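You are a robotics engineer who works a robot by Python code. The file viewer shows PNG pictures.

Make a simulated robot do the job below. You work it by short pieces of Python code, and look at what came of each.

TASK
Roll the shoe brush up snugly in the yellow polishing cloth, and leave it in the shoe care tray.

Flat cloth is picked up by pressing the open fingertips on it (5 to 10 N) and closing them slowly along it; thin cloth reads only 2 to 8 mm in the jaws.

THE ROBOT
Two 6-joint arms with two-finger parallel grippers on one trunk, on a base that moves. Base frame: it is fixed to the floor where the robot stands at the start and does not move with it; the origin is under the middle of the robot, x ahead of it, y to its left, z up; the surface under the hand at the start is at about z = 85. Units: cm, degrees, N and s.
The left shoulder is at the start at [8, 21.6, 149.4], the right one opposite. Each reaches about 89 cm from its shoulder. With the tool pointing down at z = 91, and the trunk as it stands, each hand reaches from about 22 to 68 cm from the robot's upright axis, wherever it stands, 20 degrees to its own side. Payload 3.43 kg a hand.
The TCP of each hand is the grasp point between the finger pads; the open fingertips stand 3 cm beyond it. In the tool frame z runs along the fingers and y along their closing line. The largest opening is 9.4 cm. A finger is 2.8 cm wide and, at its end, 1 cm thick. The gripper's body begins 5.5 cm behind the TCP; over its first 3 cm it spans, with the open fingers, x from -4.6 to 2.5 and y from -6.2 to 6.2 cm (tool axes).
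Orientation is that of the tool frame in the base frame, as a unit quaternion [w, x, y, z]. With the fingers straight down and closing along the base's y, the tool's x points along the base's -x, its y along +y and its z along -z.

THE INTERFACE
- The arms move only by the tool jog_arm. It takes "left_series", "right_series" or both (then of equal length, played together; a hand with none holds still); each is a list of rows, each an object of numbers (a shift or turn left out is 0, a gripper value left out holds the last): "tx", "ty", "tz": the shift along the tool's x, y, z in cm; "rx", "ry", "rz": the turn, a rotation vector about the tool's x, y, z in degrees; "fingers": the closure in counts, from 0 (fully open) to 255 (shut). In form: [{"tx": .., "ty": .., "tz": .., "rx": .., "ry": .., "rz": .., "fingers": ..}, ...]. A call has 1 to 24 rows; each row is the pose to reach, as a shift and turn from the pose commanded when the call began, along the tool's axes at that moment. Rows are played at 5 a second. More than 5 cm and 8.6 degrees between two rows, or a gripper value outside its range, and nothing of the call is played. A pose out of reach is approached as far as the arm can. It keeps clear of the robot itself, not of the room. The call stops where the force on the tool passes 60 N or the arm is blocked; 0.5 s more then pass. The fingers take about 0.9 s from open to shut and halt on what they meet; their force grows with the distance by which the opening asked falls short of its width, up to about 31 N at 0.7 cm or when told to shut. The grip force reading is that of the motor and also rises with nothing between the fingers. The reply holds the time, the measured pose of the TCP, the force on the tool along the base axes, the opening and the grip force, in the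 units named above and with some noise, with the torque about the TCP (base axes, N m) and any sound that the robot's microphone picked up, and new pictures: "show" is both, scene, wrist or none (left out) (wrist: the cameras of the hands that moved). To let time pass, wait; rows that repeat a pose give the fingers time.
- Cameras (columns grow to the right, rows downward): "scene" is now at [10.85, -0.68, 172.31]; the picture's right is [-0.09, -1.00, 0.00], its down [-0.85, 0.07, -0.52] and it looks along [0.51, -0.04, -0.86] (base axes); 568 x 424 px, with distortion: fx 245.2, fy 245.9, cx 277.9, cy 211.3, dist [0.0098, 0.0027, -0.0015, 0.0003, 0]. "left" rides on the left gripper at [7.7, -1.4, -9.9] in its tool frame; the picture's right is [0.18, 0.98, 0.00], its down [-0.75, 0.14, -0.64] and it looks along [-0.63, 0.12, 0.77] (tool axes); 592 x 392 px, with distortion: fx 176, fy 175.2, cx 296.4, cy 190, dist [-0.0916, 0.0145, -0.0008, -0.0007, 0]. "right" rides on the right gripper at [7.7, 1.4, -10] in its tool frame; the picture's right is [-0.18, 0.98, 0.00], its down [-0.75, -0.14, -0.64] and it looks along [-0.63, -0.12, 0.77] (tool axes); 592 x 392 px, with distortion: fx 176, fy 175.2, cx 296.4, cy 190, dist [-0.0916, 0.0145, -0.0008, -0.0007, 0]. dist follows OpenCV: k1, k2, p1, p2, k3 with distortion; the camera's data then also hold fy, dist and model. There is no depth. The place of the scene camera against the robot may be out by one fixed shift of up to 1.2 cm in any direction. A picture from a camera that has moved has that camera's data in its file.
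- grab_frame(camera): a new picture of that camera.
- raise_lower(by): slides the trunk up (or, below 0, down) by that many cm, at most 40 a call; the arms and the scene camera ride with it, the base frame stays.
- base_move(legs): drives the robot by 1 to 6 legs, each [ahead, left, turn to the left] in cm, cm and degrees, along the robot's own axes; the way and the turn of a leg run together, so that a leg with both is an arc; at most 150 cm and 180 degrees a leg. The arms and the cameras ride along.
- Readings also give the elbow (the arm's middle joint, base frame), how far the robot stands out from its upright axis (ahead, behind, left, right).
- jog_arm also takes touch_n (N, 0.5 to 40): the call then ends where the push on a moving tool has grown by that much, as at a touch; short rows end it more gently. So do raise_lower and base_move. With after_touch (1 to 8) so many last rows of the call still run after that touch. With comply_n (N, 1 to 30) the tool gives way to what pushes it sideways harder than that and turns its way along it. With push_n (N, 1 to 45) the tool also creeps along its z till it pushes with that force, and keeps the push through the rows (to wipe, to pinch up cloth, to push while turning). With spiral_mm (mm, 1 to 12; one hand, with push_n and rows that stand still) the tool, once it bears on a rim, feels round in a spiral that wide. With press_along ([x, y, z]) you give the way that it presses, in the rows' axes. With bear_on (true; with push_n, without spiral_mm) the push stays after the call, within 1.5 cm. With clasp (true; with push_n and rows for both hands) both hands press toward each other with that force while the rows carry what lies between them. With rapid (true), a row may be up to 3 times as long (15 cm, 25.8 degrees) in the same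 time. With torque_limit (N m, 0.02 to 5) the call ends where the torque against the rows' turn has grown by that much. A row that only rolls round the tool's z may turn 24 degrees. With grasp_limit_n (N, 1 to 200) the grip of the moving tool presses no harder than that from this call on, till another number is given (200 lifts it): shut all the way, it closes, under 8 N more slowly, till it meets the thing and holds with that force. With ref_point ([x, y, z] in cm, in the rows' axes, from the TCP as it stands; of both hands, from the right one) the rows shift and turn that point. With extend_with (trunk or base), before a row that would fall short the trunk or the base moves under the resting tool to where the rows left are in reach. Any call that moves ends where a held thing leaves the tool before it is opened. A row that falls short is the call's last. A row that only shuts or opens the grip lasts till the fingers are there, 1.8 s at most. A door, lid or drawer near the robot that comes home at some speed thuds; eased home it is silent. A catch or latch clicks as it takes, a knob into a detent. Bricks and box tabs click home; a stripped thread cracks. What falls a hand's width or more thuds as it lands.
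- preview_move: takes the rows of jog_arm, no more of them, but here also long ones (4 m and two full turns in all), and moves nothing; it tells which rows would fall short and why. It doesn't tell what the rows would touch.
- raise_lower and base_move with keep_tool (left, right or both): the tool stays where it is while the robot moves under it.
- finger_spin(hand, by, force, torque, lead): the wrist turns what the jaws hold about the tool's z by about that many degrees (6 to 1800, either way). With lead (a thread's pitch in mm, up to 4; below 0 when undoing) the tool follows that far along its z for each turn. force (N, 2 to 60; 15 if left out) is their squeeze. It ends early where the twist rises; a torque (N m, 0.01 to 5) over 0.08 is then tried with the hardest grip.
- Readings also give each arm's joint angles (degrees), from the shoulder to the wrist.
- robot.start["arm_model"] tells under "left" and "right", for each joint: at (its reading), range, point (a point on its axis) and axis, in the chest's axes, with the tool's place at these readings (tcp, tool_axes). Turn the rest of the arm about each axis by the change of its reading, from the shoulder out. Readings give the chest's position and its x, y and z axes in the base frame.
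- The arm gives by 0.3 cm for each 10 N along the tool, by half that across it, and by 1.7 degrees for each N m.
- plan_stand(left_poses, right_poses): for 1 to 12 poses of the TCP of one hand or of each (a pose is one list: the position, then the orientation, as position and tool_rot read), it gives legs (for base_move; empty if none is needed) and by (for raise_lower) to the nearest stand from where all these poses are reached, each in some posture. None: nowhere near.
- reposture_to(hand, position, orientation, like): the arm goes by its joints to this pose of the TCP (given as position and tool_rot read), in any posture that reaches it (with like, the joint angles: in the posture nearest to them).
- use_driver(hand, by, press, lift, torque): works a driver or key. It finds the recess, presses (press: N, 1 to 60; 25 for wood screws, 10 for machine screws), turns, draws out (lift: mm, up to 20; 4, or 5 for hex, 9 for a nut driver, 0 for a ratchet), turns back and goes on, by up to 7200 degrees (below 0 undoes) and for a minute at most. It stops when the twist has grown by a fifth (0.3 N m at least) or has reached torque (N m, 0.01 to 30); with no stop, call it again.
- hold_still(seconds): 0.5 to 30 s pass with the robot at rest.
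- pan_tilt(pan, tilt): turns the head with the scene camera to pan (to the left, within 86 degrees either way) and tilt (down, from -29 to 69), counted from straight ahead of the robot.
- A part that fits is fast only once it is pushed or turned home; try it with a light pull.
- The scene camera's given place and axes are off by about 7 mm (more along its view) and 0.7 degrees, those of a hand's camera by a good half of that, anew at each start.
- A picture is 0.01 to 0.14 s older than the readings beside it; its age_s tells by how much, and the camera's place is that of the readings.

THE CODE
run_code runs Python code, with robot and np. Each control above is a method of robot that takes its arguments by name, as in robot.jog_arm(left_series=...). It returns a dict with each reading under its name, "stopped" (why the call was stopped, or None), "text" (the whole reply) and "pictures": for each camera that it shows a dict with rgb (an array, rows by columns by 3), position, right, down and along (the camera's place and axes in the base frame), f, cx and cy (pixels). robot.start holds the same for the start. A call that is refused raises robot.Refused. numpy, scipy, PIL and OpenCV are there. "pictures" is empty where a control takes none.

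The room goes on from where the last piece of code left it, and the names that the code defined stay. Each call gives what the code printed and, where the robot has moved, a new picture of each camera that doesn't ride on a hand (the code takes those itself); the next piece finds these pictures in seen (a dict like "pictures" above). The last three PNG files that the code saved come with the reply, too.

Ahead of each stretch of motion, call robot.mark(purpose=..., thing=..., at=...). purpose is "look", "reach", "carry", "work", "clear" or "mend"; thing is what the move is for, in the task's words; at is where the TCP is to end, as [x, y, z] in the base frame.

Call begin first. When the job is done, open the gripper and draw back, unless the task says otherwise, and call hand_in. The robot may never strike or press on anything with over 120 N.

Request:
begin()

```text
The code runs in /workdir/runs/start0.
time_s: 0.0
left_position: [62.43, 14.65, 111.84]
left_tool_rot: [-0.001, 0.0, 1.0, 0.0]
left_force: [-0.1, 0.4, 0.2]
left_wrist_torque: [0.03, -0.01, -0.02]
left_gripper_width: 9.39
left_gripper_force: 0.0
left_joint angles: [-7.3, 36.3, 0.0, 78.7, 0.0, -115.0, 7.3]
left_elbow: [32.13, 18.73, 122.2]
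right_position: [55.61, -29.27, 106.48]
right_tool_rot: [0.0, 0.0, 1.0, 0.0]
right_force: [0.4, -0.6, 1.1]
right_wrist_torque: [-0.03, 0.05, -0.03]
right_gripper_width: 9.41
right_gripper_force: 0.1
right_joint angles: [9.2, 23.1, 0.0, 90.8, 0.0, -114.0, -9.2]
right_elbow: [25.19, -24.69, 117.31]
trunk travel left (down, up): [-82.5, 1.5]
robot x, y, heading: [-0.14, -0.08, -0.2]
stands out: [67.0, 33.2, 30.4, 35.4]
chest position: [-0.01, -0.12, 149.41]
chest axes: [[1.0, 0.0, -0.0003], [0.0, 1.0, 0.0], [0.0003, 0.0, 1.0]]
head pan, tilt: [-5.0, 58.9]
at 0 s; pictures: scene
```

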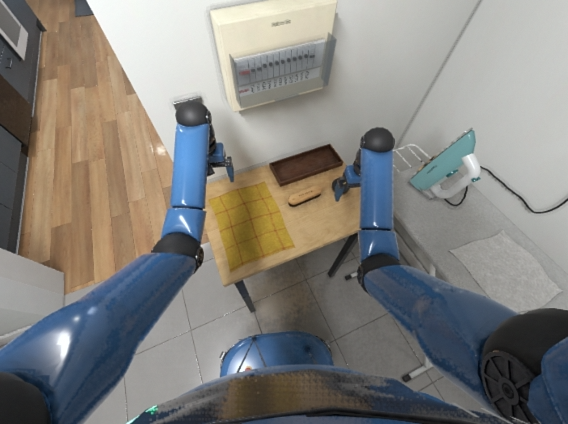

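```python
from PIL import Image
import cv2, json
print(robot.start.keys())
print(robot.start['arm_model'])
P={}
for c in ['scene','left','right']:
    r=robot.grab_frame(camera=c)
    p=r['pictures'][c]; P[c]=p
    print(c,{k:v for k,v in p.items() if k!='rgb'})
    im=Image.fromarray(p['rgb'])
    if c=='scene':
        im.crop((180,120,400,310)).resize((1100,950),Image.LANCZOS).save('s.png')
    else:
        im.resize((1184,784),Image.LANCZOS).save(c+'.png')
```

```text
dict_keys(['stopped', 'text', 'time_s', 'left_position', 'left_tool_rot', 'left_force', 'left_wrist_torque', 'left_gripper_width', 'left_gripper_force', 'left_joint angles', 'left_elbow', 'right_position', 'right_tool_rot', 'right_force', 'right_wrist_torque', 'right_gripper_width', 'right_gripper_force', 'right_joint angles', 'right_elbow', 'trunk travel left (down, up)', 'robot x, y, heading', 'stands out', 'chest position', 'chest axes', 'head pan, tilt', 'pictures', 'arm_model'])
{'left': {'at': [-7.27, 36.29, 0.0, 78.75, 0.0, -115.04, 7.27], 'range': [[-107.0, 107.0], [-66.0, 124.0], [0.0, 0.0], [2.0, 147.0], [-164.0, 164.0], [-115.0, 115.0], [-172.0, 172.0]], 'point': [[7.95, 21.57, 10.21], [7.96, 21.57, 0.02], [14.34, 20.75, -8.74], [32.2, 18.47, -26.99], [42.89, 17.11, -26.04], [62.3, 14.64, -16.89], [62.3, 14.64, -23.89]], 'axis': [[-0.0003, 0.0, 1.0], [-0.1266, -0.992, 0.0], [0.0, 0.0, 0.0], [-0.1266, -0.992, 0.0], [-0.8986, 0.1146, -0.4236], [-0.1265, -0.992, 0.0], [-0.0003, 0.0, 1.0]], 'slides': [False, False, False, False, False, False, False], 'tcp': [62.3, 14.64, -37.39], 'tool_axes': [[-1.0, 0.0, -0.0003], [0.0, 1.0, 0.0], [0.0003, 0.0, -1.0]]}, 'right': {'at': [9.17, 23.14, 0.0, 90.81, 0.0, -113.95, -9.16], 'range': [[-107.0, 107.0], [-66.0, 124.0], [0.0, 0.0], [2.0, 147.0], [-164.0,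 164.0], [-115.0, 115.0], [-172.0, 172.0]], 'point': [[7.95, -21.56, 10.21], [7.96, -21.56, 0.02], [12.18, -22.24, -9.97], [25.39, -24.37, -31.84], [36.04, -26.09, -31.1], [55.52, -29.23, -22.32], [55.52, -29.23, -29.32]], 'axis': [[0.0003, 0.0, -1.0], [-0.1593, -0.9872, 0.0], [0.0, 0.0, 0.0], [-0.1593, -0.9872, 0.0], [0.9021, -0.1456, 0.4062], [-0.1593, -0.9872, 0.0001], [0.0003, -0.0001, -1.0]], 'slides': [False, False, False, False, False, False, False], 'tcp': [55.53, -29.23, -42.82], 'tool_axes': [[-1.0, 0.0001, -0.0003], [0.0001, 1.0, -0.0001], [0.0003, -0.0001, -1.0]]}}
scene {'position': array([ 10.85,  -0.68, 172.31]), 'right': array([-0.0865, -0.9962,  0.    ]), 'down': array([-0.853 ,  0.0741, -0.5167]), 'along': array([ 0.5147, -0.0447, -0.8562]), 'f': 245.2, 'cx': 277.9, 'cy': 211.3, 'fy': 245.9, 'dist': array([ 0.0098,  0.0027, -0.0015,  0.0003,  0.    ]), 'model': 'radial', 'age_s': 0.039}
left {'position': array([ 54.7 ,  13.15, 121.89]), 'right': array([-0.1841,  0.9829, -0.0011]), 'down': array([0.7538, 0.142 , 0.6416]), 'along': array([ 0.6307,  0.1172, -0.7671]), 'f': 176.0, 'cx': 296.4, 'cy': 190.0, 'fy': 175.2, 'dist': array([-0.0916,  0.0145, -0.0008, -0.0007,  0.    ]), 'model': 'radial', 'age_s': 0.053}
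right {'position': array([ 47.86, -27.79, 116.32]), 'right': array([ 1.836e-01,  9.830e-01, -7.000e-04]), 'down': array([ 0.754 , -0.1404,  0.6417]), 'along': array([ 0.6307, -0.1184, -0.767 ]), 'f': 176.0, 'cx': 296.4, 'cy': 190.0, 'fy': 175.2, 'dist': array([-0.0916,  0.0145, -0.0008, -0.0007,  0.    ]), 'model': 'radial', 'age_s': 0.031}
at 0 s; pictures: s.png, left.png, right.png
```

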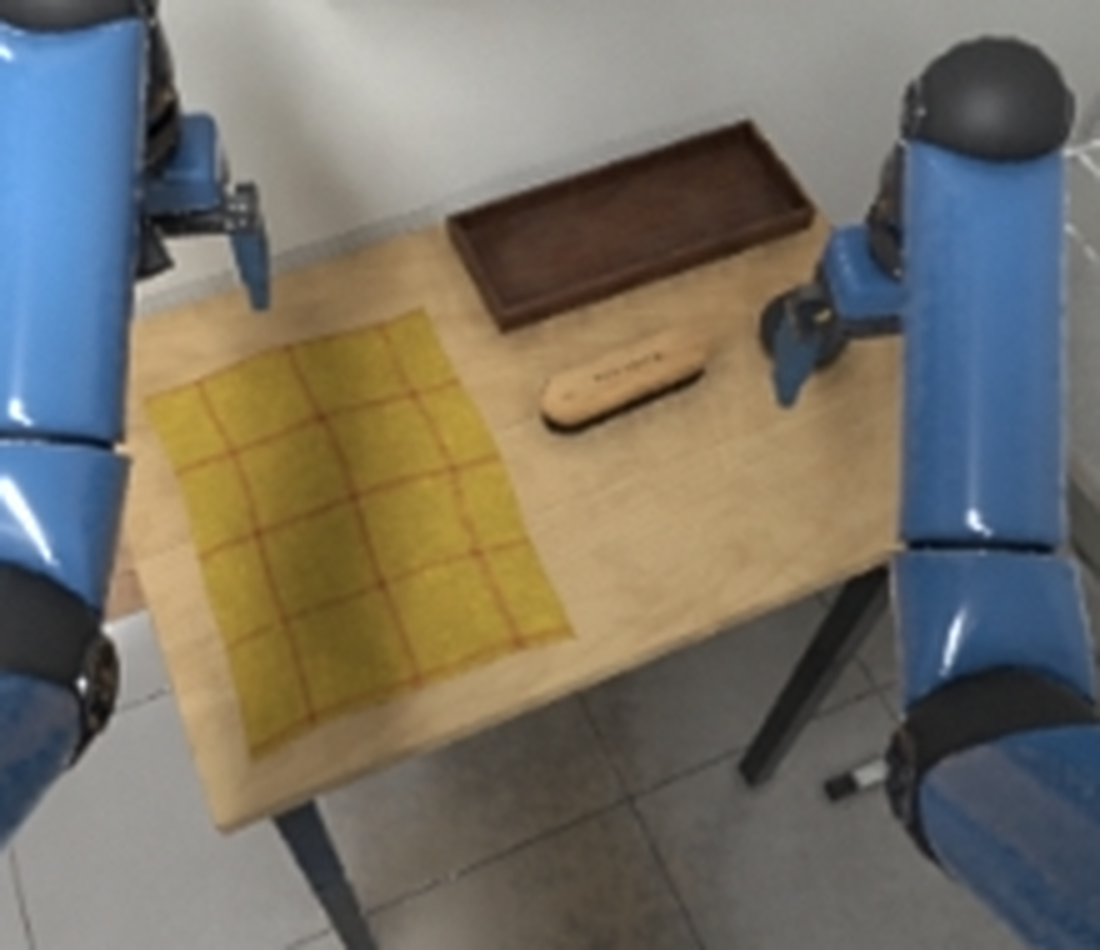

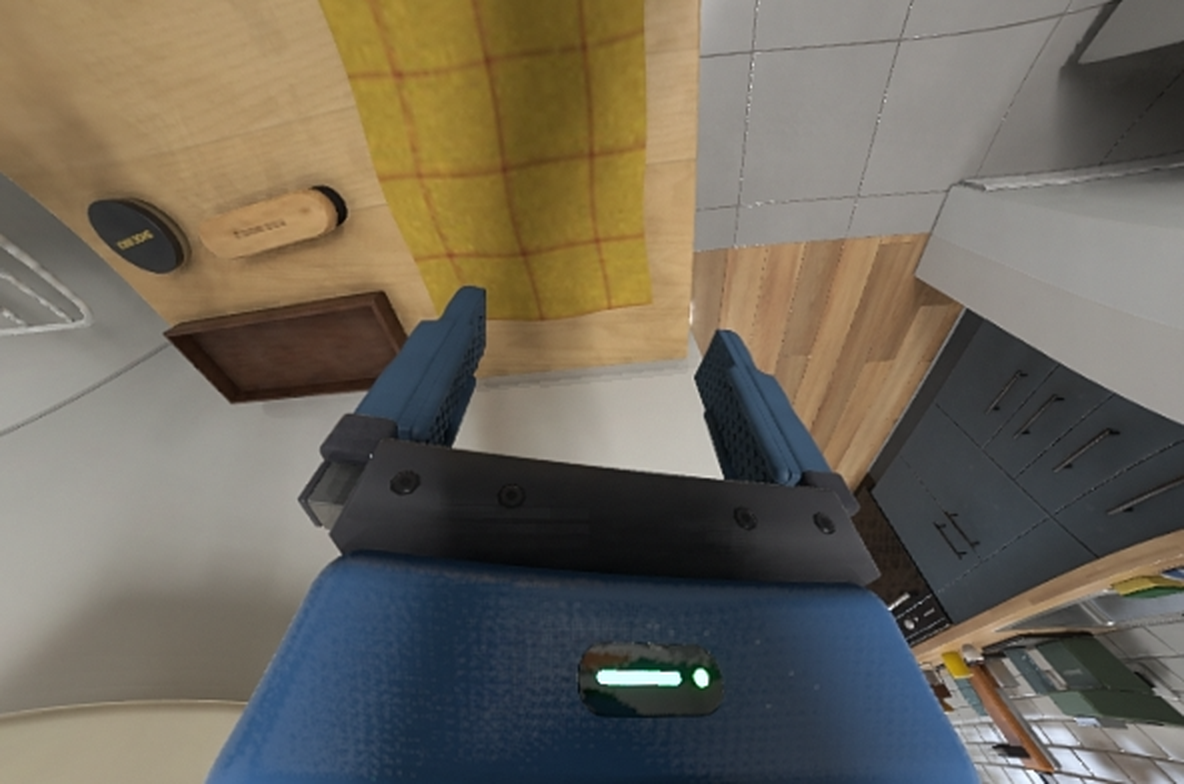

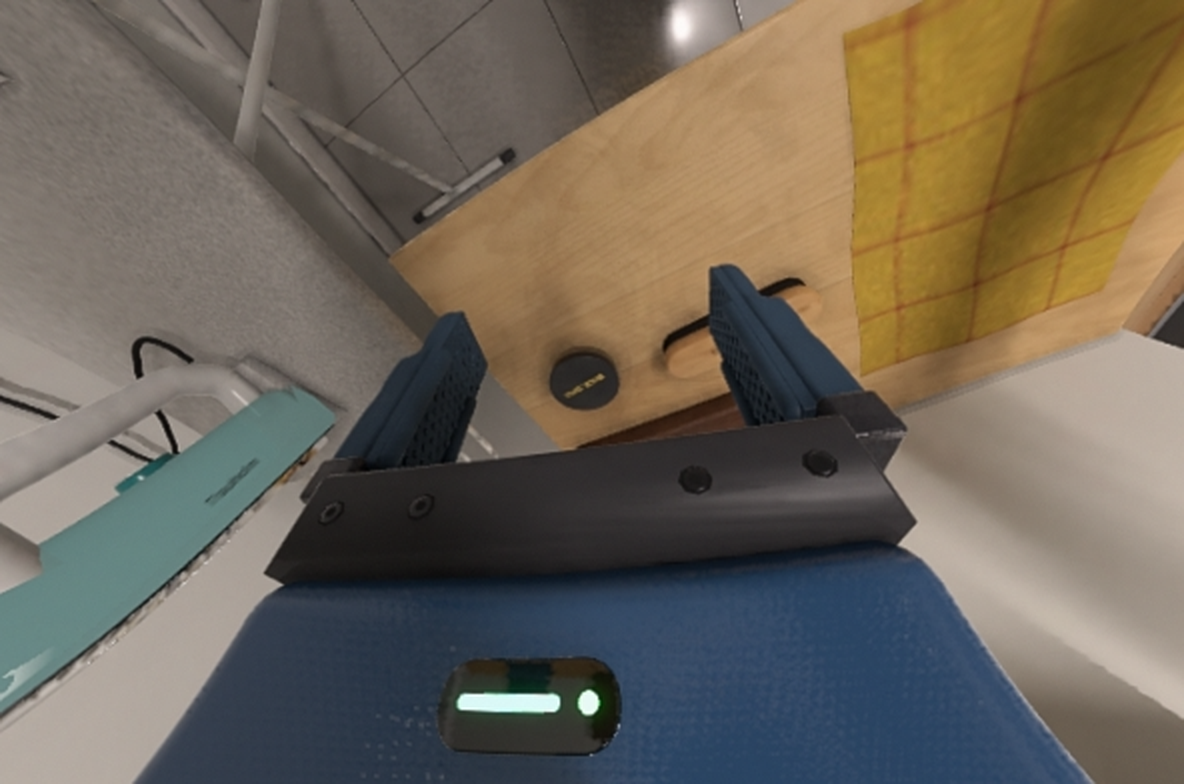

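```python
from scipy.spatial.transform import Rotation as Rot
def ray(p,u,v):
    K=np.array([[p['f'],0,p['cx']],[0,p['fy'],p['cy']],[0,0,1.]])
    x=cv2.undistortPointsIter(np.array([[[u,v]]],float),K,np.array(p['dist'],float),None,None,(3,100,1e-9))[0,0]
    d=x[0]*p['right']+x[1]*p['down']+p['along']
    return np.array(p['position'],float),d/np.linalg.norm(d)
def onz(p,u,v,z):
    o,d=ray(p,u,v); return o+d*(z-o[2])/d[2]
def proj(p,X):
    X=np.atleast_2d(np.array(X,float))-p['position']
    c=np.stack([X@p['right'],X@p['down'],X@p['along']],1)
    K=np.array([[p['f'],0,p['cx']],[0,p['fy'],p['cy']],[0,0,1.]])
    return cv2.projectPoints(c.reshape(-1,1,3),np.zeros(3),np.zeros(3),K,np.array(p['dist'],float))[0].reshape(-1,2)
def tri(obs):
    A=np.zeros((3,3));b=np.zeros(3);rs=[]
    for p,u,v in obs:
        o,d=ray(p,u,v);M=np.eye(3)-np.outer(d,d);A+=M;b+=M@o;rs.append((o,M))
    X=np.linalg.solve(A,b)
    return X.round(2),[round(float(np.linalg.norm(M@(X-o))),2) for o,M in rs]
def S(u,v): return (P['scene'],180+(u+.5)/5-.5,120+(v+.5)/5-.5)
def L(u,v): return (P['left'],(u+.5)/2-.5,(v+.5)/2-.5)
def R(u,v): return (P['right'],(u+.5)/2-.5,(v+.5)/2-.5)
print('cloth far-left',tri([S(143,400),L(651,303),R(1103,290)]))
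print('cloth far-right',tri([S(424,308),R(862,375)]))
print('cloth near-right',tri([S(577,638),R(845,35)]))
print('grid',tri([S(353,496),L(503,168),R(990,207)]))
print('grid',tri([S(322,416),L(523,253),R(977,283)]))
print('grid',tri([S(381,584),L(489,62),R(1019,98)]))
print('tray nl top',tri([S(503,308),L(385,291)]))
print('tray nr top',tri([S(815,207),L(165,333)]))
print('tray fr top',tri([S(750,121),L(231,403)]))
for z in [85]:
  for n,q in dict(cfl=(143,400),cfr=(424,308),cnr=(577,638),cnl=(251,762),tnl=(220,830),tnr=(890,548),tfar=(440,225),tfl=(135,318)).items():
    print(n,onz(*S(*q),z).round(1))
def topview(p,z,x0=25,x1=85,y0=-45,y1=35,s=12):
    xs=np.arange(x1,x0,-1/s);ys=np.arange(y1,y0,-1/s)
    X,Y=np.meshgrid(xs,ys,indexing='ij')
    uv=proj(p,np.stack([X.ravel(),Y.ravel(),np.full(X.size,z)],1)).astype(np.float32)
    im=cv2.remap(p['rgb'],uv[:,0].reshape(X.shape),uv[:,1].reshape(X.shape),cv2.INTER_CUBIC).copy()
    for x in range(int(np.ceil(x0/5))*5,int(x1),5):
        r=int((x1-x)*s);cv2.line(im,(0,r),(8,r),(255,0,0),1);cv2.putText(im,str(x),(10,r+4),0,.4,(255,0,0),1)
        for y in range(int(np.ceil(y0/5))*5,int(y1),5): cv2.circle(im,(int((y1-y)*s),r),1,(0,255,255),-1)
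    for y in range(int(np.ceil(y0/5))*5,int(y1),5):
        c=int((y1-y)*s);cv2.putText(im,str(y),(c-8,12),0,.4,(255,0,0),1)
    return im
for c in P: Image.fromarray(topview(P[c],85)).save('t_'+c+'.png')
```

```text
cloth far-left (array([71.4 , 23.46, 85.53]), [0.36, 0.7, 0.48])
cloth far-right (array([79.02, -0.51, 85.15]), [0.31, 0.31])
cloth near-right (array([ 46.57, -10.34,  85.54]), [0.06, 0.06])
grid (array([60.57,  6.11, 85.28]), [0.21, 0.57, 0.54])
grid (array([68.32,  8.52, 85.49]), [0.19, 0.52, 0.57])
grid (array([52.67,  4.33, 84.94]), [0.06, 0.62, 0.63])
tray nl top (array([76.18, -7.11, 86.89]), [1.05, 1.05])
tray nr top (array([ 85.37, -36.83,  87.9 ]), [0.26, 0.26])
tray fr top (array([ 96.52, -32.94,  88.31]), [0.09, 0.09])
cfl [71.7 24.  85. ]
cfr [79.5 -0.6 85. ]
cnr [ 46.8 -10.4  85. ]
cnl [39.3 14.3 85. ]
tnl [34.7 16.4 85. ]
tnr [ 52.3 -36.1  85. ]
tfar [89.2 -2.6 85. ]
tfl [80.6 25.2 85. ]
at 0 s; pictures: t_scene.png, t_left.png, t_right.png
```

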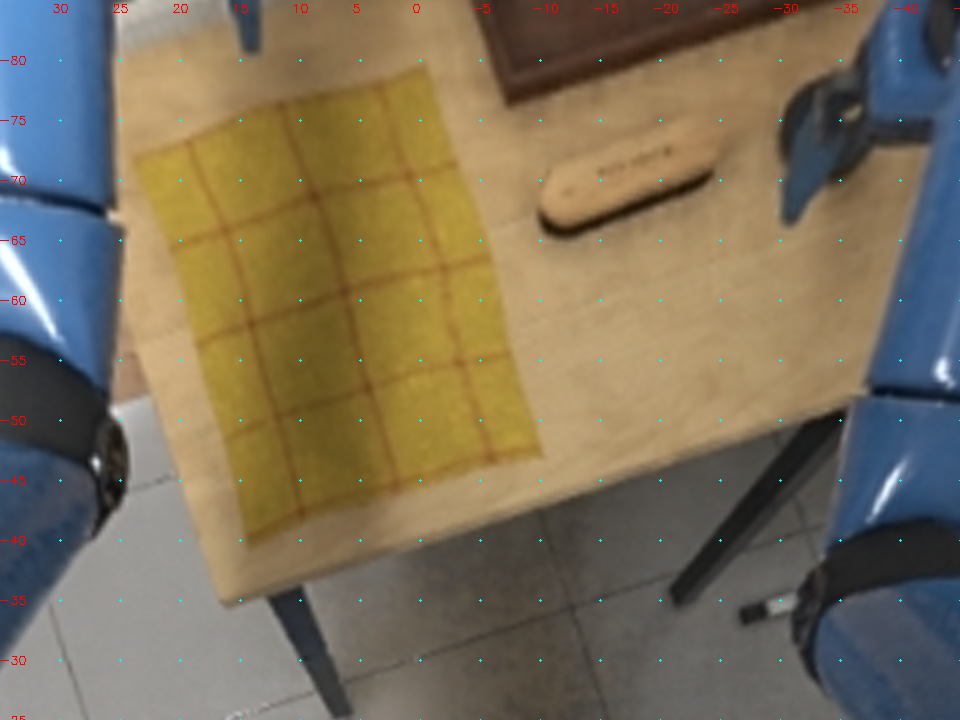

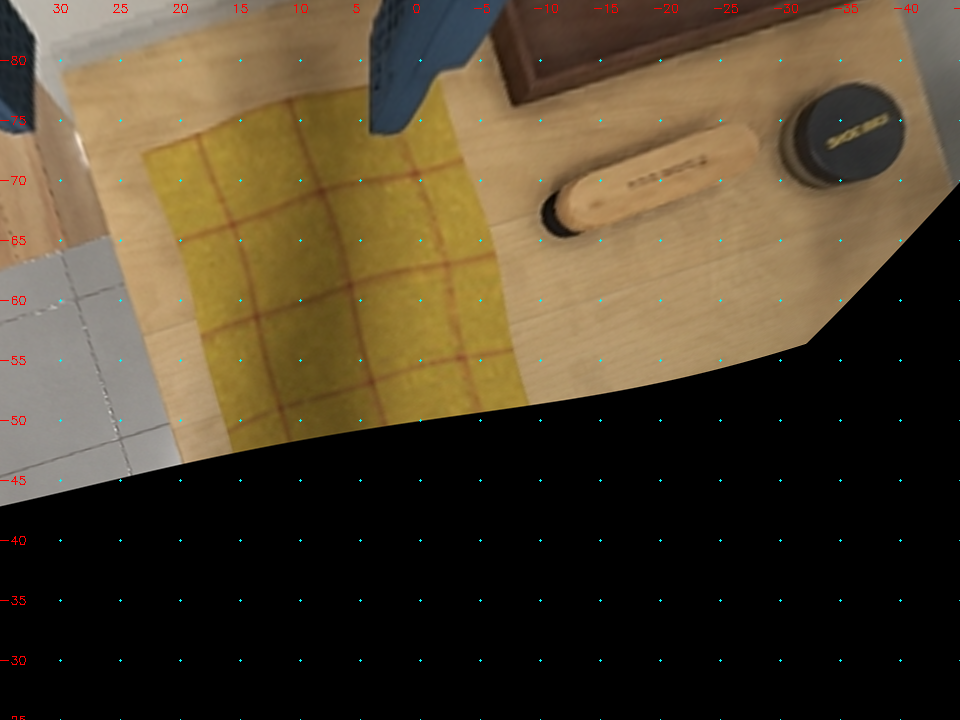

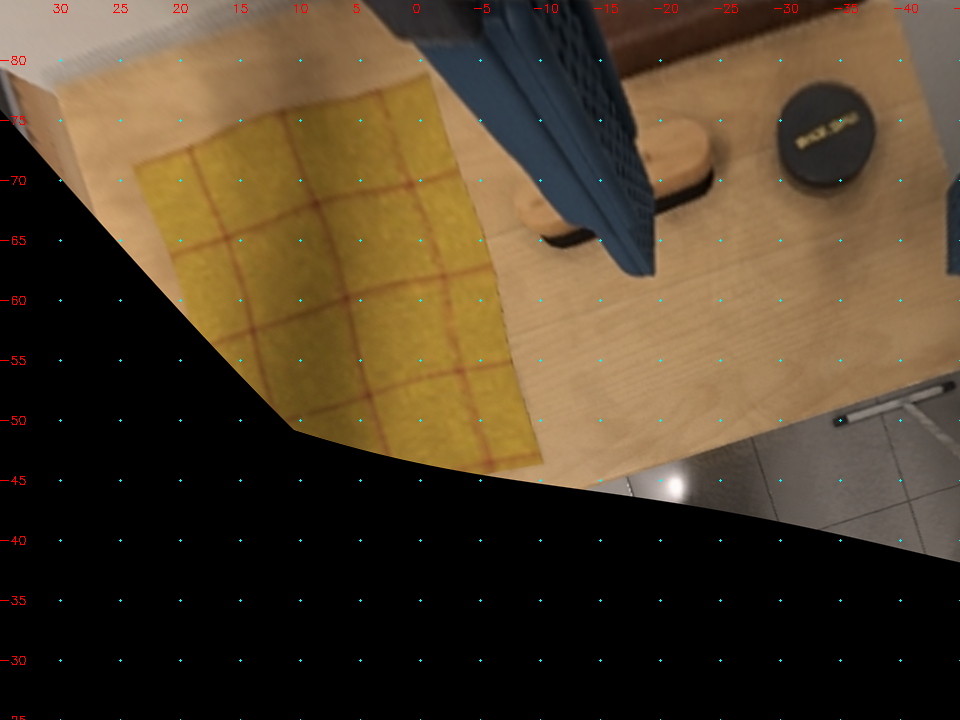

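```python
def avg(c,n=8):
    ps=[robot.grab_frame(camera=c)['pictures'][c] for i in range(n)]
    p=dict(ps[-1]);p['rgb']=np.mean([q['rgb'].astype(float) for q in ps],0).round().astype(np.uint8);return p
def crop(p,box,s,name):
    im=Image.fromarray(p['rgb']).crop(box);im=im.resize((im.width*s,im.height*s),Image.BICUBIC)
    a=np.array(im)
    st=20 if box[2]-box[0]>150 else 10
    for u in range((box[0]//st+1)*st,box[2],st):
        c=int((u-box[0]+.5)*s);cv2.line(a,(c,0),(c,6),(255,0,0),1);cv2.putText(a,str(u),(c-12,18),0,.4,(255,0,0),1)
    for v in range((box[1]//st+1)*st,box[3],st):
        r=int((v-box[1]+.5)*s);cv2.line(a,(0,r),(6,r),(255,0,0),1);cv2.putText(a,str(v),(8,r+4),0,.4,(255,0,0),1)
    Image.fromarray(a).save(name)
for c in P: P[c]=avg(c)
crop(P['scene'],(140,0,380,200),5,'a.png')
crop(P['scene'],(180,200,480,424),4,'b.png')
crop(P['left'],(70,70,220,210),7,'c.png')
```

```text
at 0 s; pictures: a.png, b.png, c.png
```

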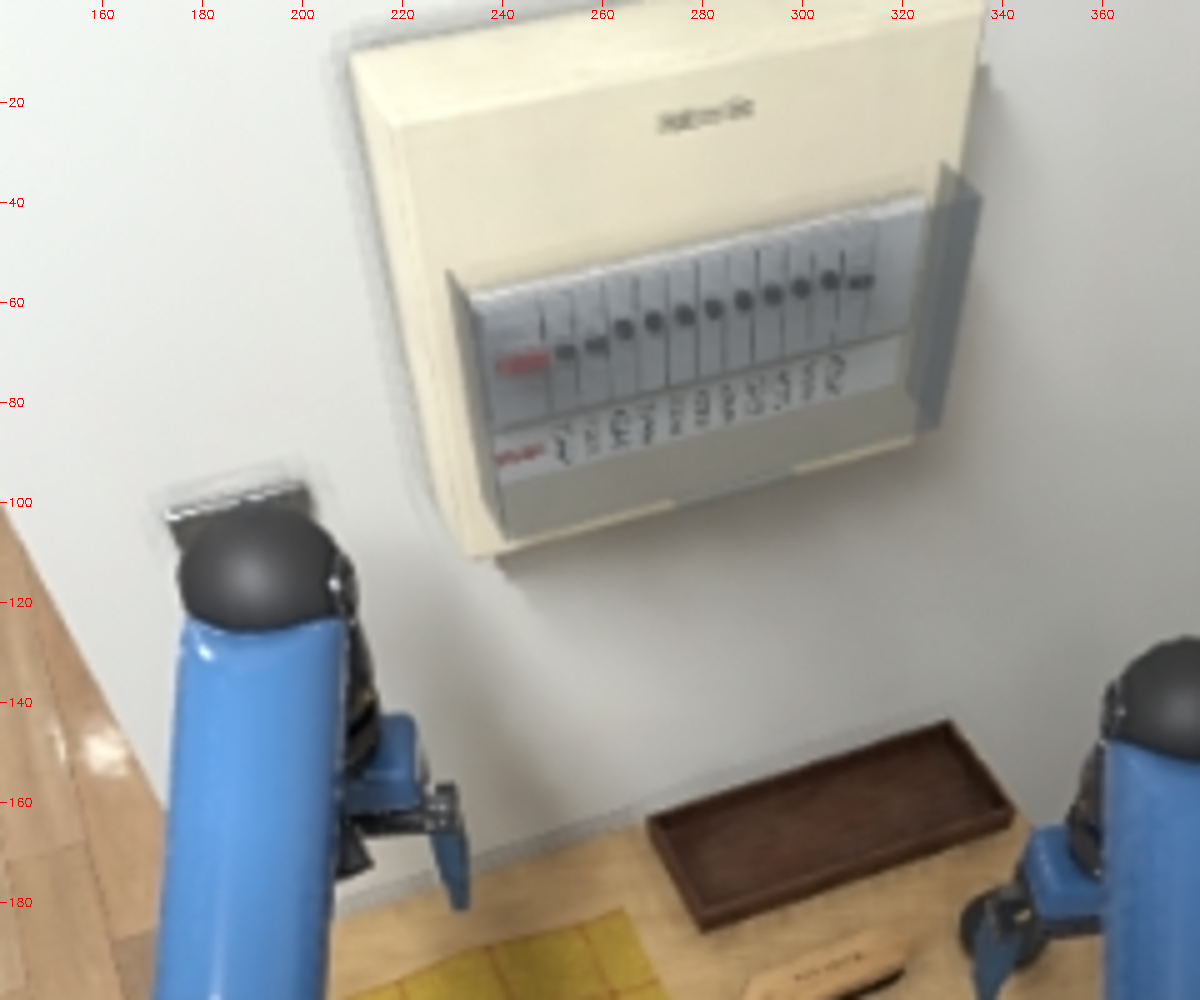

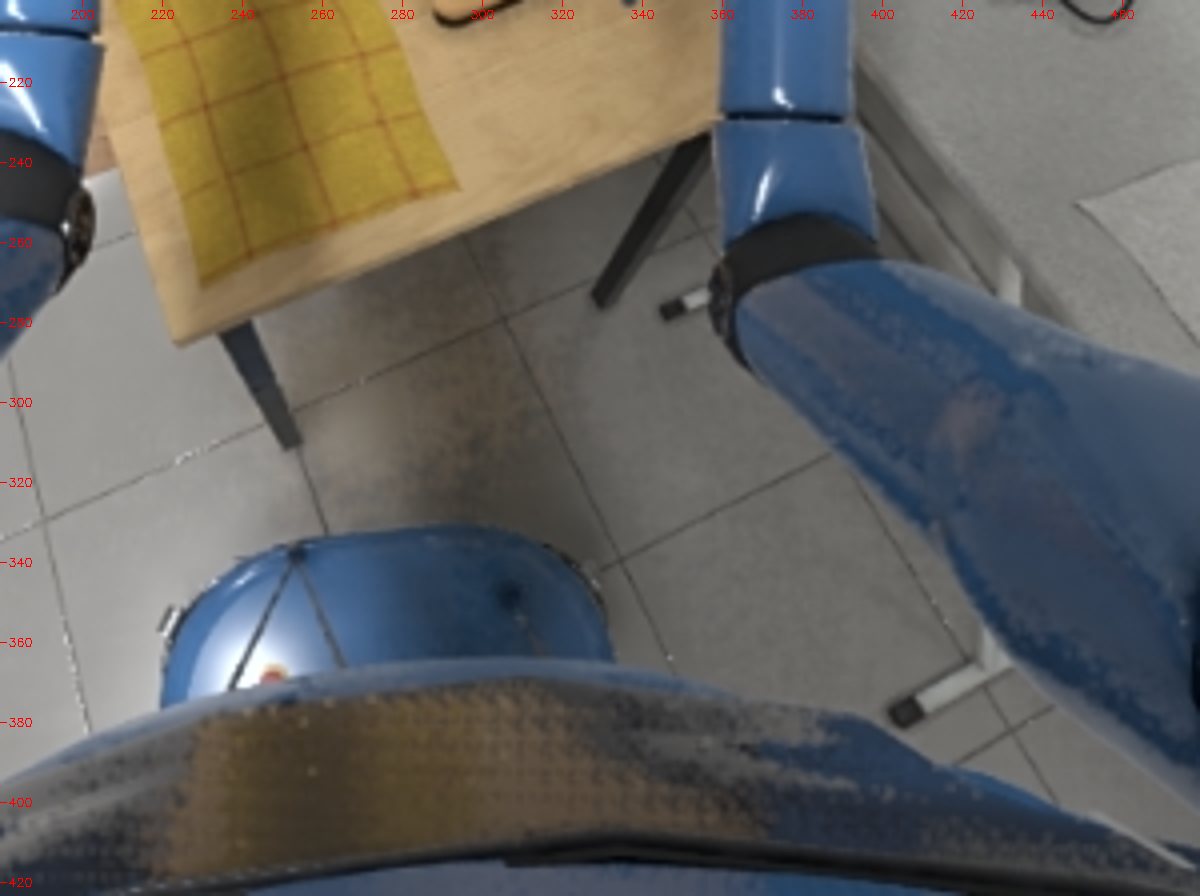

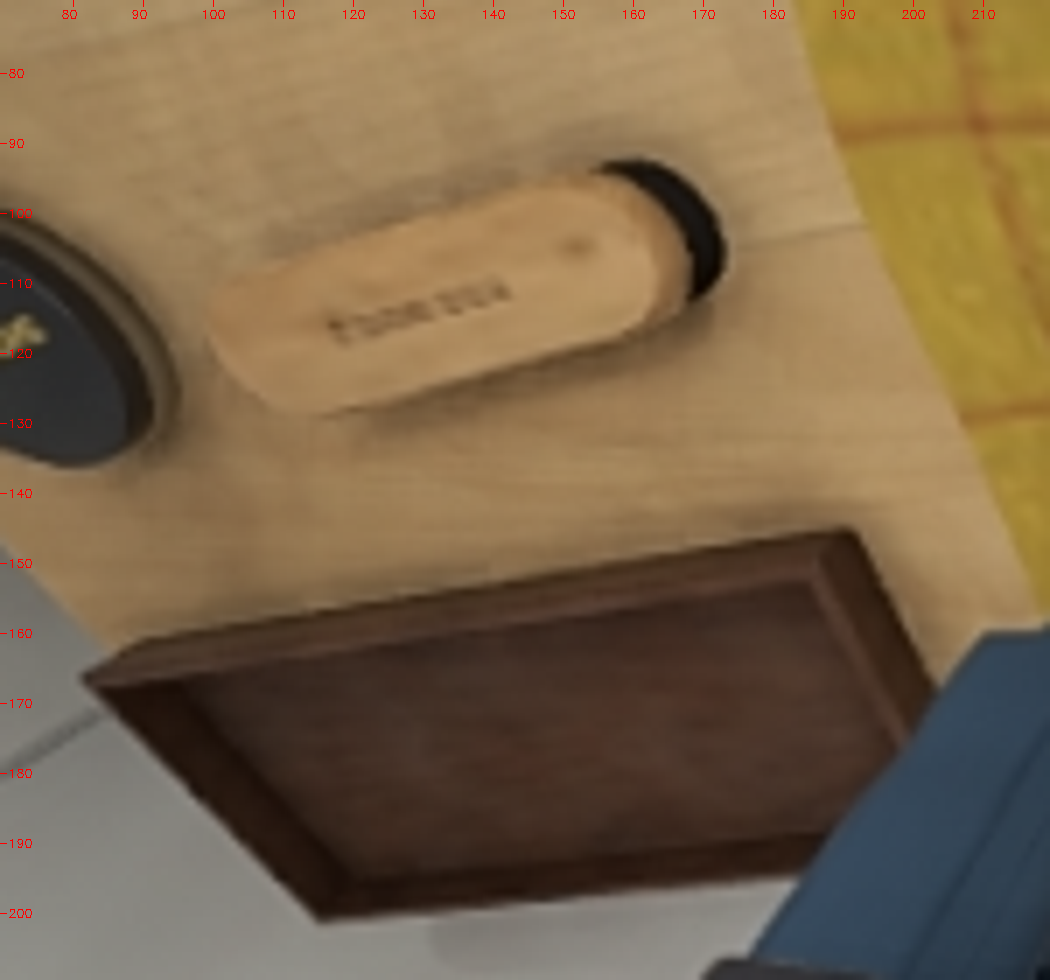

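```python
s=P['scene'];l=P['left'];r_=P['right']
a=onz(s,223.5,284.5,85.2);b=onz(*R(390,258),85.2);print(a,b,np.degrees(np.arctan2(b[0]-a[0],a[1]-b[1])))
a2=onz(s,357,229,85.2);print(np.degrees(np.arctan2(a2[0]-a[0],a[1]-a2[1])))
TH=17.5
def rz(a): return Rot.from_euler('z',a,degrees=True).as_matrix()
T=rz(TH)
def toT(X): return (T.T@np.array(X,float)).round(2)
def frT(X): return T@np.array(X,float)
def onu(p,u,v,U):
    o,d=ray(p,u,v);o=T.T@o;d=T.T@d;return (o+d*(U-o[0])/d[0]).round(1)
print('table nl',toT(a),'nr',toT(b),'far',toT(onz(*L(686,357),85.2)),toT(onz(s,268,164.5,85.2)))
for n,X in dict(cfl=[71.5,23.6,85],cfr=[79.1,-.5,85],cnr=[46.6,-10.35,85],cnl=onz(s,229.7,271.7,85.3)).items(): print(n,toT(X))
for n,o in dict(nl=[(s,280.3,181),(l,186,152)],nr=[(s,342.3,160.3),(l,81.5,166.5)],fr=[(s,329.5,143.5),(l,115,201.3)],nlb=[(s,280,185.5),(l,191,145)]).items():
    X,e=tri(o);print('tray',n,toT(X),e)
print('tray fl',toT(onz(s,268.7,162.7,88)))
for W in (86,88):
    print('box top back left',onu(s,209.5,10.5,W),'bottom back left',onu(s,229,105,W))
    for D in (8,10,12): print(D,'top front left',onu(s,219,24.5,W-D),'bot front left',onu(s,234,111,W-D),'bot front right',onu(s,322,88,W-D))
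    print('switch',onu(s,173,103,W),onu(s,200,97,W))
print('legs',toT(onz(s,252,311,0)),toT(onz(s,329,276,0)),'iron feet',toT(onz(s,346,278,1)),toT(onz(s,404,379,1)))
for z in (10,20,30): print('base',z,onz(s,285,331,z).round(1),onz(s,219.5,372,z).round(1),onz(s,332,362,z).round(1))
def tv(p,z,u0=34,u1=90,v0=-66,v1=10,s=14):
    xs=np.arange(u1,u0,-1/s);ys=np.arange(v1,v0,-1/s)
    X,Y=np.meshgrid(xs,ys,indexing='ij')
    W=np.stack([X.ravel(),Y.ravel(),np.full(X.size,z)],1)@T.T
    uv=proj(p,W).astype(np.float32)
    uv[((W-p['position'])@p['along'])<0.5]=-10
    im=cv2.remap(p['rgb'],uv[:,0].reshape(X.shape),uv[:,1].reshape(X.shape),cv2.INTER_CUBIC).copy()
    st=5 if s<20 else 2
    for x in range(int(np.ceil(u0/st))*st,int(u1),st):
        r=int((u1-x)*s);cv2.putText(im,str(x),(2,r+4),0,.4,(255,0,0),1)
        for y in range(int(np.ceil(v0/st))*st,int(v1),st): cv2.circle(im,(int((v1-y)*s),r),1,(0,255,255),-1)
    for y in range(int(np.ceil(v0/st))*st,int(v1),st):
        c=int((v1-y)*s);cv2.putText(im,str(y),(c-12,12),0,.4,(255,0,0),1)
    return im
def save(a,n): Image.fromarray(a).save(n)
save(np.vstack([np.hstack([tv(P[c],z,54,68,-48,-26,22) for c in P]) for z in (85.2,87.2,88.2,89.2)]),'a.png')
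```

```text
[34.98780386 16.42529662 85.2       ] [ 55.51238222 -48.28215588  85.2       ] 17.598523992078068
18.357179437286426
table nl [38.31  5.14 85.2 ] nr [ 38.42 -62.74  85.2 ] far [84.06  4.77 85.2 ] [ 84.07 -29.46  85.2 ]
cfl [75.29  1.01 85.  ]
cfr [ 75.29 -24.26  85.  ]
cnr [ 41.33 -23.88  85.  ]
cnl [41.83  1.81 85.3 ]
tray nl [ 70.47 -29.96  88.39] [0.13, 0.13]
tray nr [ 70.31 -60.5   88.34] [0.37, 0.37]
tray fr [ 82.11 -60.35  88.48] [0.15, 0.15]
tray nlb [ 69.92 -29.59  86.12] [0.1, 0.1]
tray fl [ 82.57 -29.32  88.  ]
box top back left [ 86.  -16.7 145. ] bottom back left [ 86.  -17.  118.5]
8 top front left [ 78.  -16.9 145. ] bot front left [ 78.  -16.9 121.7] bot front right [ 78.  -48.3 121.8]
10 top front left [ 76.  -16.6 145.8] bot front left [ 76.  -16.5 123.2] bot front right [ 76.  -47.  123.3]
12 top front left [ 74.  -16.2 146.6] bot front left [ 74.  -16.1 124.7] bot front right [ 74.  -45.7 124.8]
switch [ 86.    0.2 123.9] [ 86.   -8.3 123.7]
box top back left [ 88.  -17.1 144.3] bottom back left [ 88.  -17.4 117.1]
8 top front left [ 80.  -17.3 144.2] bot front left [ 80.  -17.2 120.2] bot front right [ 80.  -49.6 120.3]
10 top front left [ 78.  -16.9 145. ] bot front left [ 78.  -16.9 121.7] bot front right [ 78.  -48.3 121.8]
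12 top front left [ 76.  -16.6 145.8] bot front left [ 76.  -16.5 123.2] bot front right [ 76.  -47.  123.3]
switch [ 88.    0.3 122.6] [ 88.   -8.5 122.5]
legs [41.99  1.4   0.  ] [ 43.08 -56.67   0.  ] iron feet [ 37.11 -66.68   1.  ] [-25.98 -67.4    1.  ]
base 10 [25.1 -6.2 10. ] [ 8. 32. 10.] [  7.2 -30.9  10. ]
base 20 [24.2 -5.8 20. ] [ 8.2 30.  20. ] [  7.5 -29.1  20. ]
base 30 [23.3 -5.5 30. ] [ 8.3 28.  30. ] [  7.7 -27.2  30. ]
at 0 s; pictures: a.png
```

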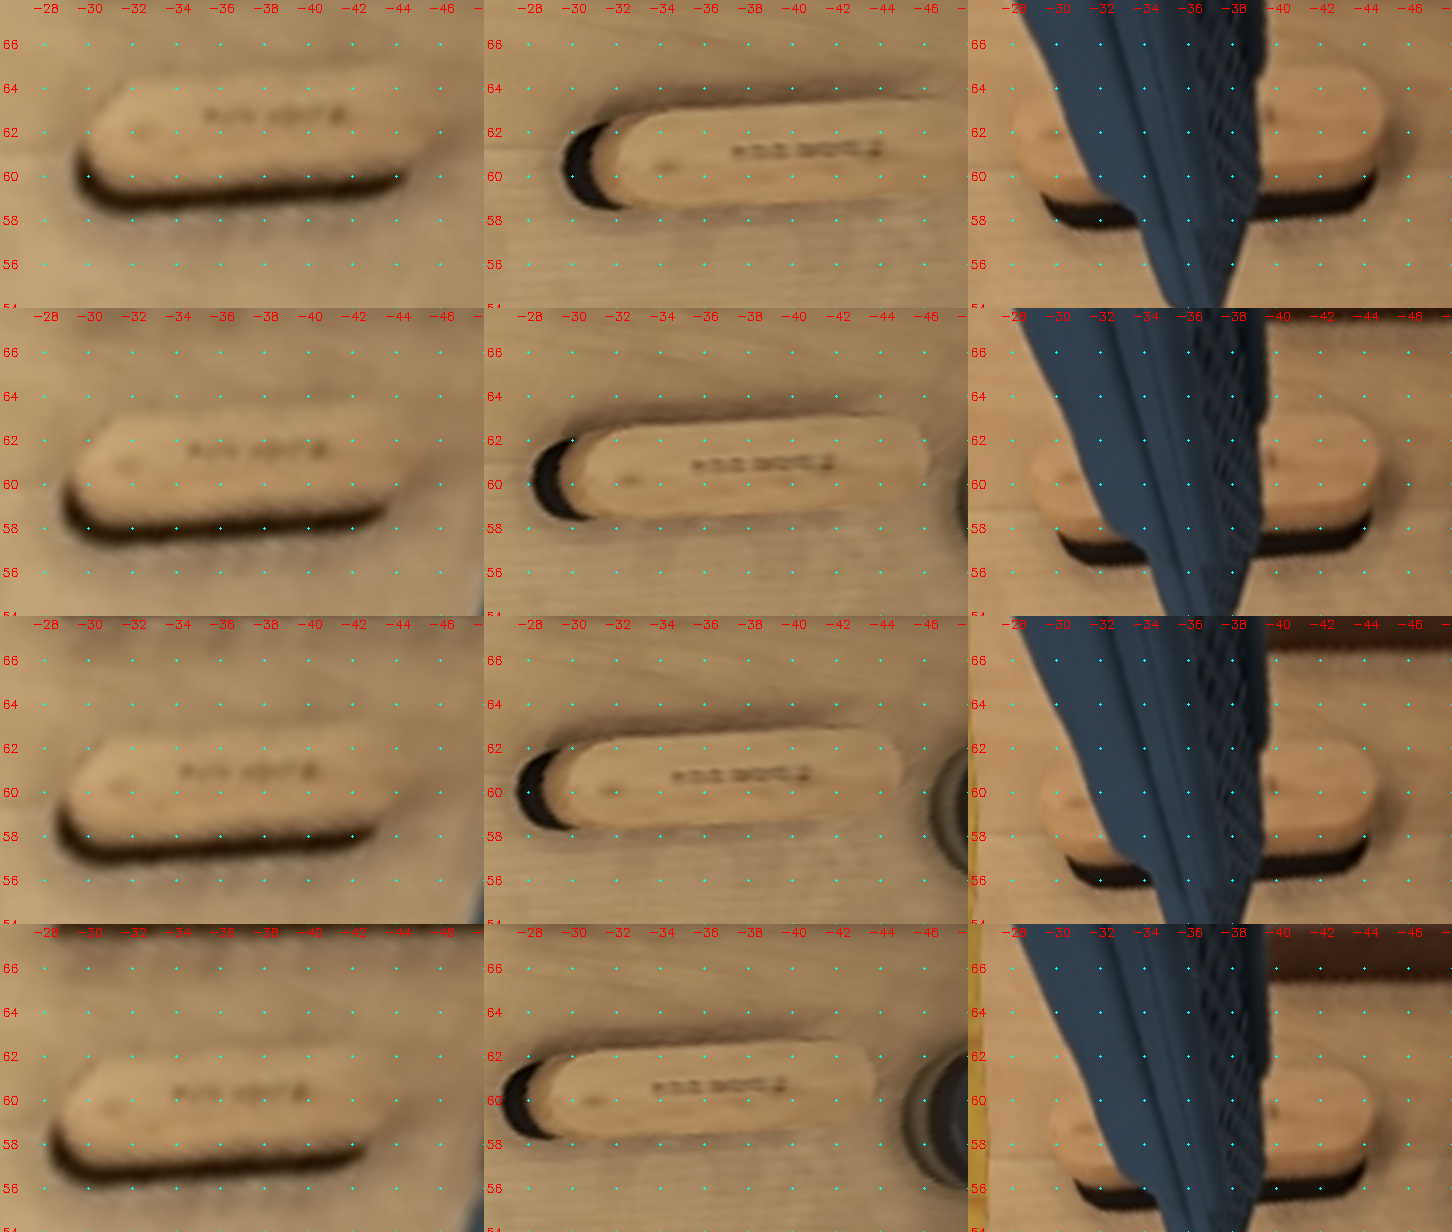

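```python
from scipy.optimize import least_squares
AM=robot.start['arm_model']
def fk(h,q):
    m=AM[h];Rm=np.eye(3);t=np.zeros(3);pts=[]
    for i in range(7):
        ax=np.array(m['axis'][i]);pt=np.array(m['point'][i]);pts.append(Rm@pt+t)
        if np.linalg.norm(ax)<.5: continue
        Ri=Rot.from_rotvec(ax/np.linalg.norm(ax)*np.radians(q[i]-m['at'][i])).as_matrix()
        t=Rm@(pt-Ri@pt)+t;Rm=Rm@Ri
    return Rm@np.array(m['tcp'])+t,Rm@np.array(m['tool_axes']).T,pts
IDX=[0,1,3,4,5,6]
def ik(h,p,Rm,q0=None):
    m=AM[h];q0=np.array(m['at'] if q0 is None else q0,float)
    def f(x):
        q=np.zeros(7);q[IDX]=x;a,b,_=fk(h,q)
        return np.r_[a-p,30*Rot.from_matrix(b@Rm.T).as_rotvec()]
    o=least_squares(f,q0[IDX],method='lm');q=np.zeros(7);q[IDX]=o.x
    return q,np.linalg.norm(o.fun)
def ori(h,tilt=0,yaw=0):
    # table frame; jaws close along u, camera outward; tilt>0: body leans toward the robot
    x=np.array([0,1.,0]) if h=='left' else np.array([0,-1.,0]);z=np.array([0,0,-1.])
    M=np.stack([x,np.cross(z,x),z],1)
    return rz(yaw)@Rot.from_euler('y',-tilt,degrees=True).as_matrix()@M
def tipP(tip,M): return np.array(tip,float)-3*M[:,2]
tests=[('brush','right',(60.5,-37,86.2),0)]
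for h,v in (('left',-3.8),('right',-18.8)):
    tests+=[('farpinch',h,(73,v,85.3),0),('farup',h,(66,v,92),20),('farlay',h,(58,v,89.5),45),('nearpinch',h,(44,v,85.3),0),('nearup',h,(52,v,95),0),('nearup2',h,(60,v,96),0),('nearlay',h,(69,v,89),-15)]
tests+=[('tray','right',(76.3,-45,87),0),('trayup','right',(76,-45,91),0)]
for u0,v0,dz in [(9,-16,-12),(10,-16,-10),(10,-18,-8)]:
    print('---',u0,v0,dz)
    for n,h,tip,t in tests:
        M=ori(h,t);p=tipP(tip,M)-np.array([u0,v0,149.4+dz])
        q0=np.array(AM[h]['at']);q0[6]+=-90
        q,e=ik(h,p,M,q0);print(n,h,q.round(0),round(e,2),'elbow z',(fk(h,q)[2][3][2]+149.4+dz).round(0))
save(np.hstack([tv(P[c],85.3,38,80,-28,6,14) for c in P]),'a.png')
```

```text
--- 9 -16 -12
brush right [  -1.   14.    0.   95.    0. -109.  -89.] 0.0 elbow z 103.0
farpinch left [ -9.  37.   0.  56.   0. -93. -81.] 0.0 elbow z 111.0
farup left [-13.  13.   0. 103.  -4. -97. -78.] 0.0 elbow z 103.0
farlay left [-21. -14.   0. 120. -17. -63. -67.] 0.0 elbow z 101.0
nearpinch left [ -19.  -10.    0.  120.    0. -111.  -71.] 0.0 elbow z 101.0
nearup left [ -15.    8.    0.  119.    0. -128.  -75.] 0.0 elbow z 102.0
nearup2 left [ -12.   20.    0.  105.    0. -124.  -78.] 0.0 elbow z 105.0
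nearlay left [  -9.   42.    0.   53.    3. -109.  -80.] 0.0 elbow z 113.0
farpinch right [-18.  43.   0.  45.   0. -88. -71.] 0.0 elbow z 114.0
farup right [-25.  18.   0.  97.  -8. -96. -68.] 0.0 elbow z 104.0
farlay right [-38.  -7.   0. 113. -27. -70. -51.] 0.0 elbow z 101.0
nearpinch right [ -35.   -3.    0.  114.    0. -111.  -55.] 0.0 elbow z 101.0
nearup right [ -28.   13.    0.  113.    0. -126.  -62.] 0.0 elbow z 103.0
nearup2 right [ -24.   24.    0.   98.    0. -122.  -66.] 0.0 elbow z 106.0
nearlay right [ -18.   48.    0.   41.    5. -103.  -72.] 0.0 elbow z 116.0
tray right [  7.  45.   0.  45.   0. -90. -97.] 0.0 elbow z 114.0
trayup right [  7.  43.   0.  55.   0. -98. -97.] 0.0 elbow z 114.0
--- 10 -16 -10
brush right [  -1.   12.    0.   94.    0. -106.  -89.] 0.0 elbow z 105.0
farpinch left [-10.  35.   0.  55.   0. -91. -80.] 0.0 elbow z 112.0
farup left [-13.  11.   0. 103.  -4. -94. -78.] 0.0 elbow z 105.0
farlay left [-22. -16.   0. 117. -18. -60. -65.] 0.0 elbow z 104.0
nearpinch left [ -20.  -12.    0.  119.    0. -107.  -70.] 0.0 elbow z 103.0
nearup left [ -15.    5.    0.  119.    0. -124.  -75.] 0.0 elbow z 104.0
nearup2 left [ -13.   17.    0.  105.    0. -122.  -77.] 0.0 elbow z 106.0
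nearlay left [  -9.   40.    0.   53.    3. -108.  -80.] 0.0 elbow z 114.0
farpinch right [-19.  41.   0.  45.   0. -86. -71.] 0.0 elbow z 115.0
farup right [-25.  16.   0.  96.  -8. -94. -67.] 0.0 elbow z 106.0
farlay right [-39.  -9.   0. 111. -29. -67. -48.] 0.0 elbow z 103.0
nearpinch right [ -36.   -5.    0.  112.    0. -107.  -54.] 0.0 elbow z 103.0
nearup right [ -29.   10.    0.  112.    0. -123.  -61.] 0.0 elbow z 104.0
nearup2 right [ -24.   21.    0.   98.    0. -120.  -66.] 0.0 elbow z 107.0
nearlay right [ -18.   46.    0.   42.    5. -102.  -71.] 0.0 elbow z 117.0
tray right [  7.  42.   0.  46.   0. -88. -97.] 0.0 elbow z 115.0
trayup right [  7.  41.   0.  56.   0. -97. -97.] 0.0 elbow z 114.0
--- 10 -18 -8
brush right [  -3.   11.    0.   91.    0. -102.  -87.] 0.0 elbow z 107.0
farpinch left [ -8.  35.   0.  52.   0. -87. -82.] 0.0 elbow z 114.0
farup left [-10.  10.   0. 101.  -4. -91. -80.] 0.0 elbow z 106.0
farlay left [-17. -18.   0. 115. -15. -55. -69.] 0.0 elbow z 106.0
nearpinch left [ -16.  -13.    0.  116.    0. -103.  -74.] 0.0 elbow z 105.0
nearup left [ -12.    3.    0.  118.    0. -121.  -78.] 0.0 elbow z 105.0
nearup2 left [ -10.   15.    0.  104.    0. -119.  -80.] 0.0 elbow z 107.0
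nearlay left [  -7.   39.    0.   50.    2. -104.  -82.] 0.0 elbow z 116.0
farpinch right [-21.  45.   0.  33.   0. -79. -69.] 0.0 elbow z 119.0
farup right [-27.  16.   0.  92.  -9. -90. -64.] 0.0 elbow z 108.0
farlay right [-42.  -7.   0. 106. -31. -65. -44.] 0.0 elbow z 105.0
nearpinch right [ -39.   -3.    0.  107.    0. -103.  -51.] 0.0 elbow z 105.0
nearup right [ -31.   10.    0.  108.    0. -119.  -59.] 0.0 elbow z 106.0
nearup2 right [ -26.   21.    0.   94.    0. -116.  -64.] 0.0 elbow z 109.0
nearlay right [-20.  50.   0.  29.   5. -94. -70.] 0.0 elbow z 121.0
tray right [  5.  43.   0.  41.   0. -84. -95.] 0.0 elbow z 117.0
trayup right [  5.  41.   0.  53.   0. -93. -95.] 0.0 elbow z 116.0
at 0 s; pictures: a.png
```

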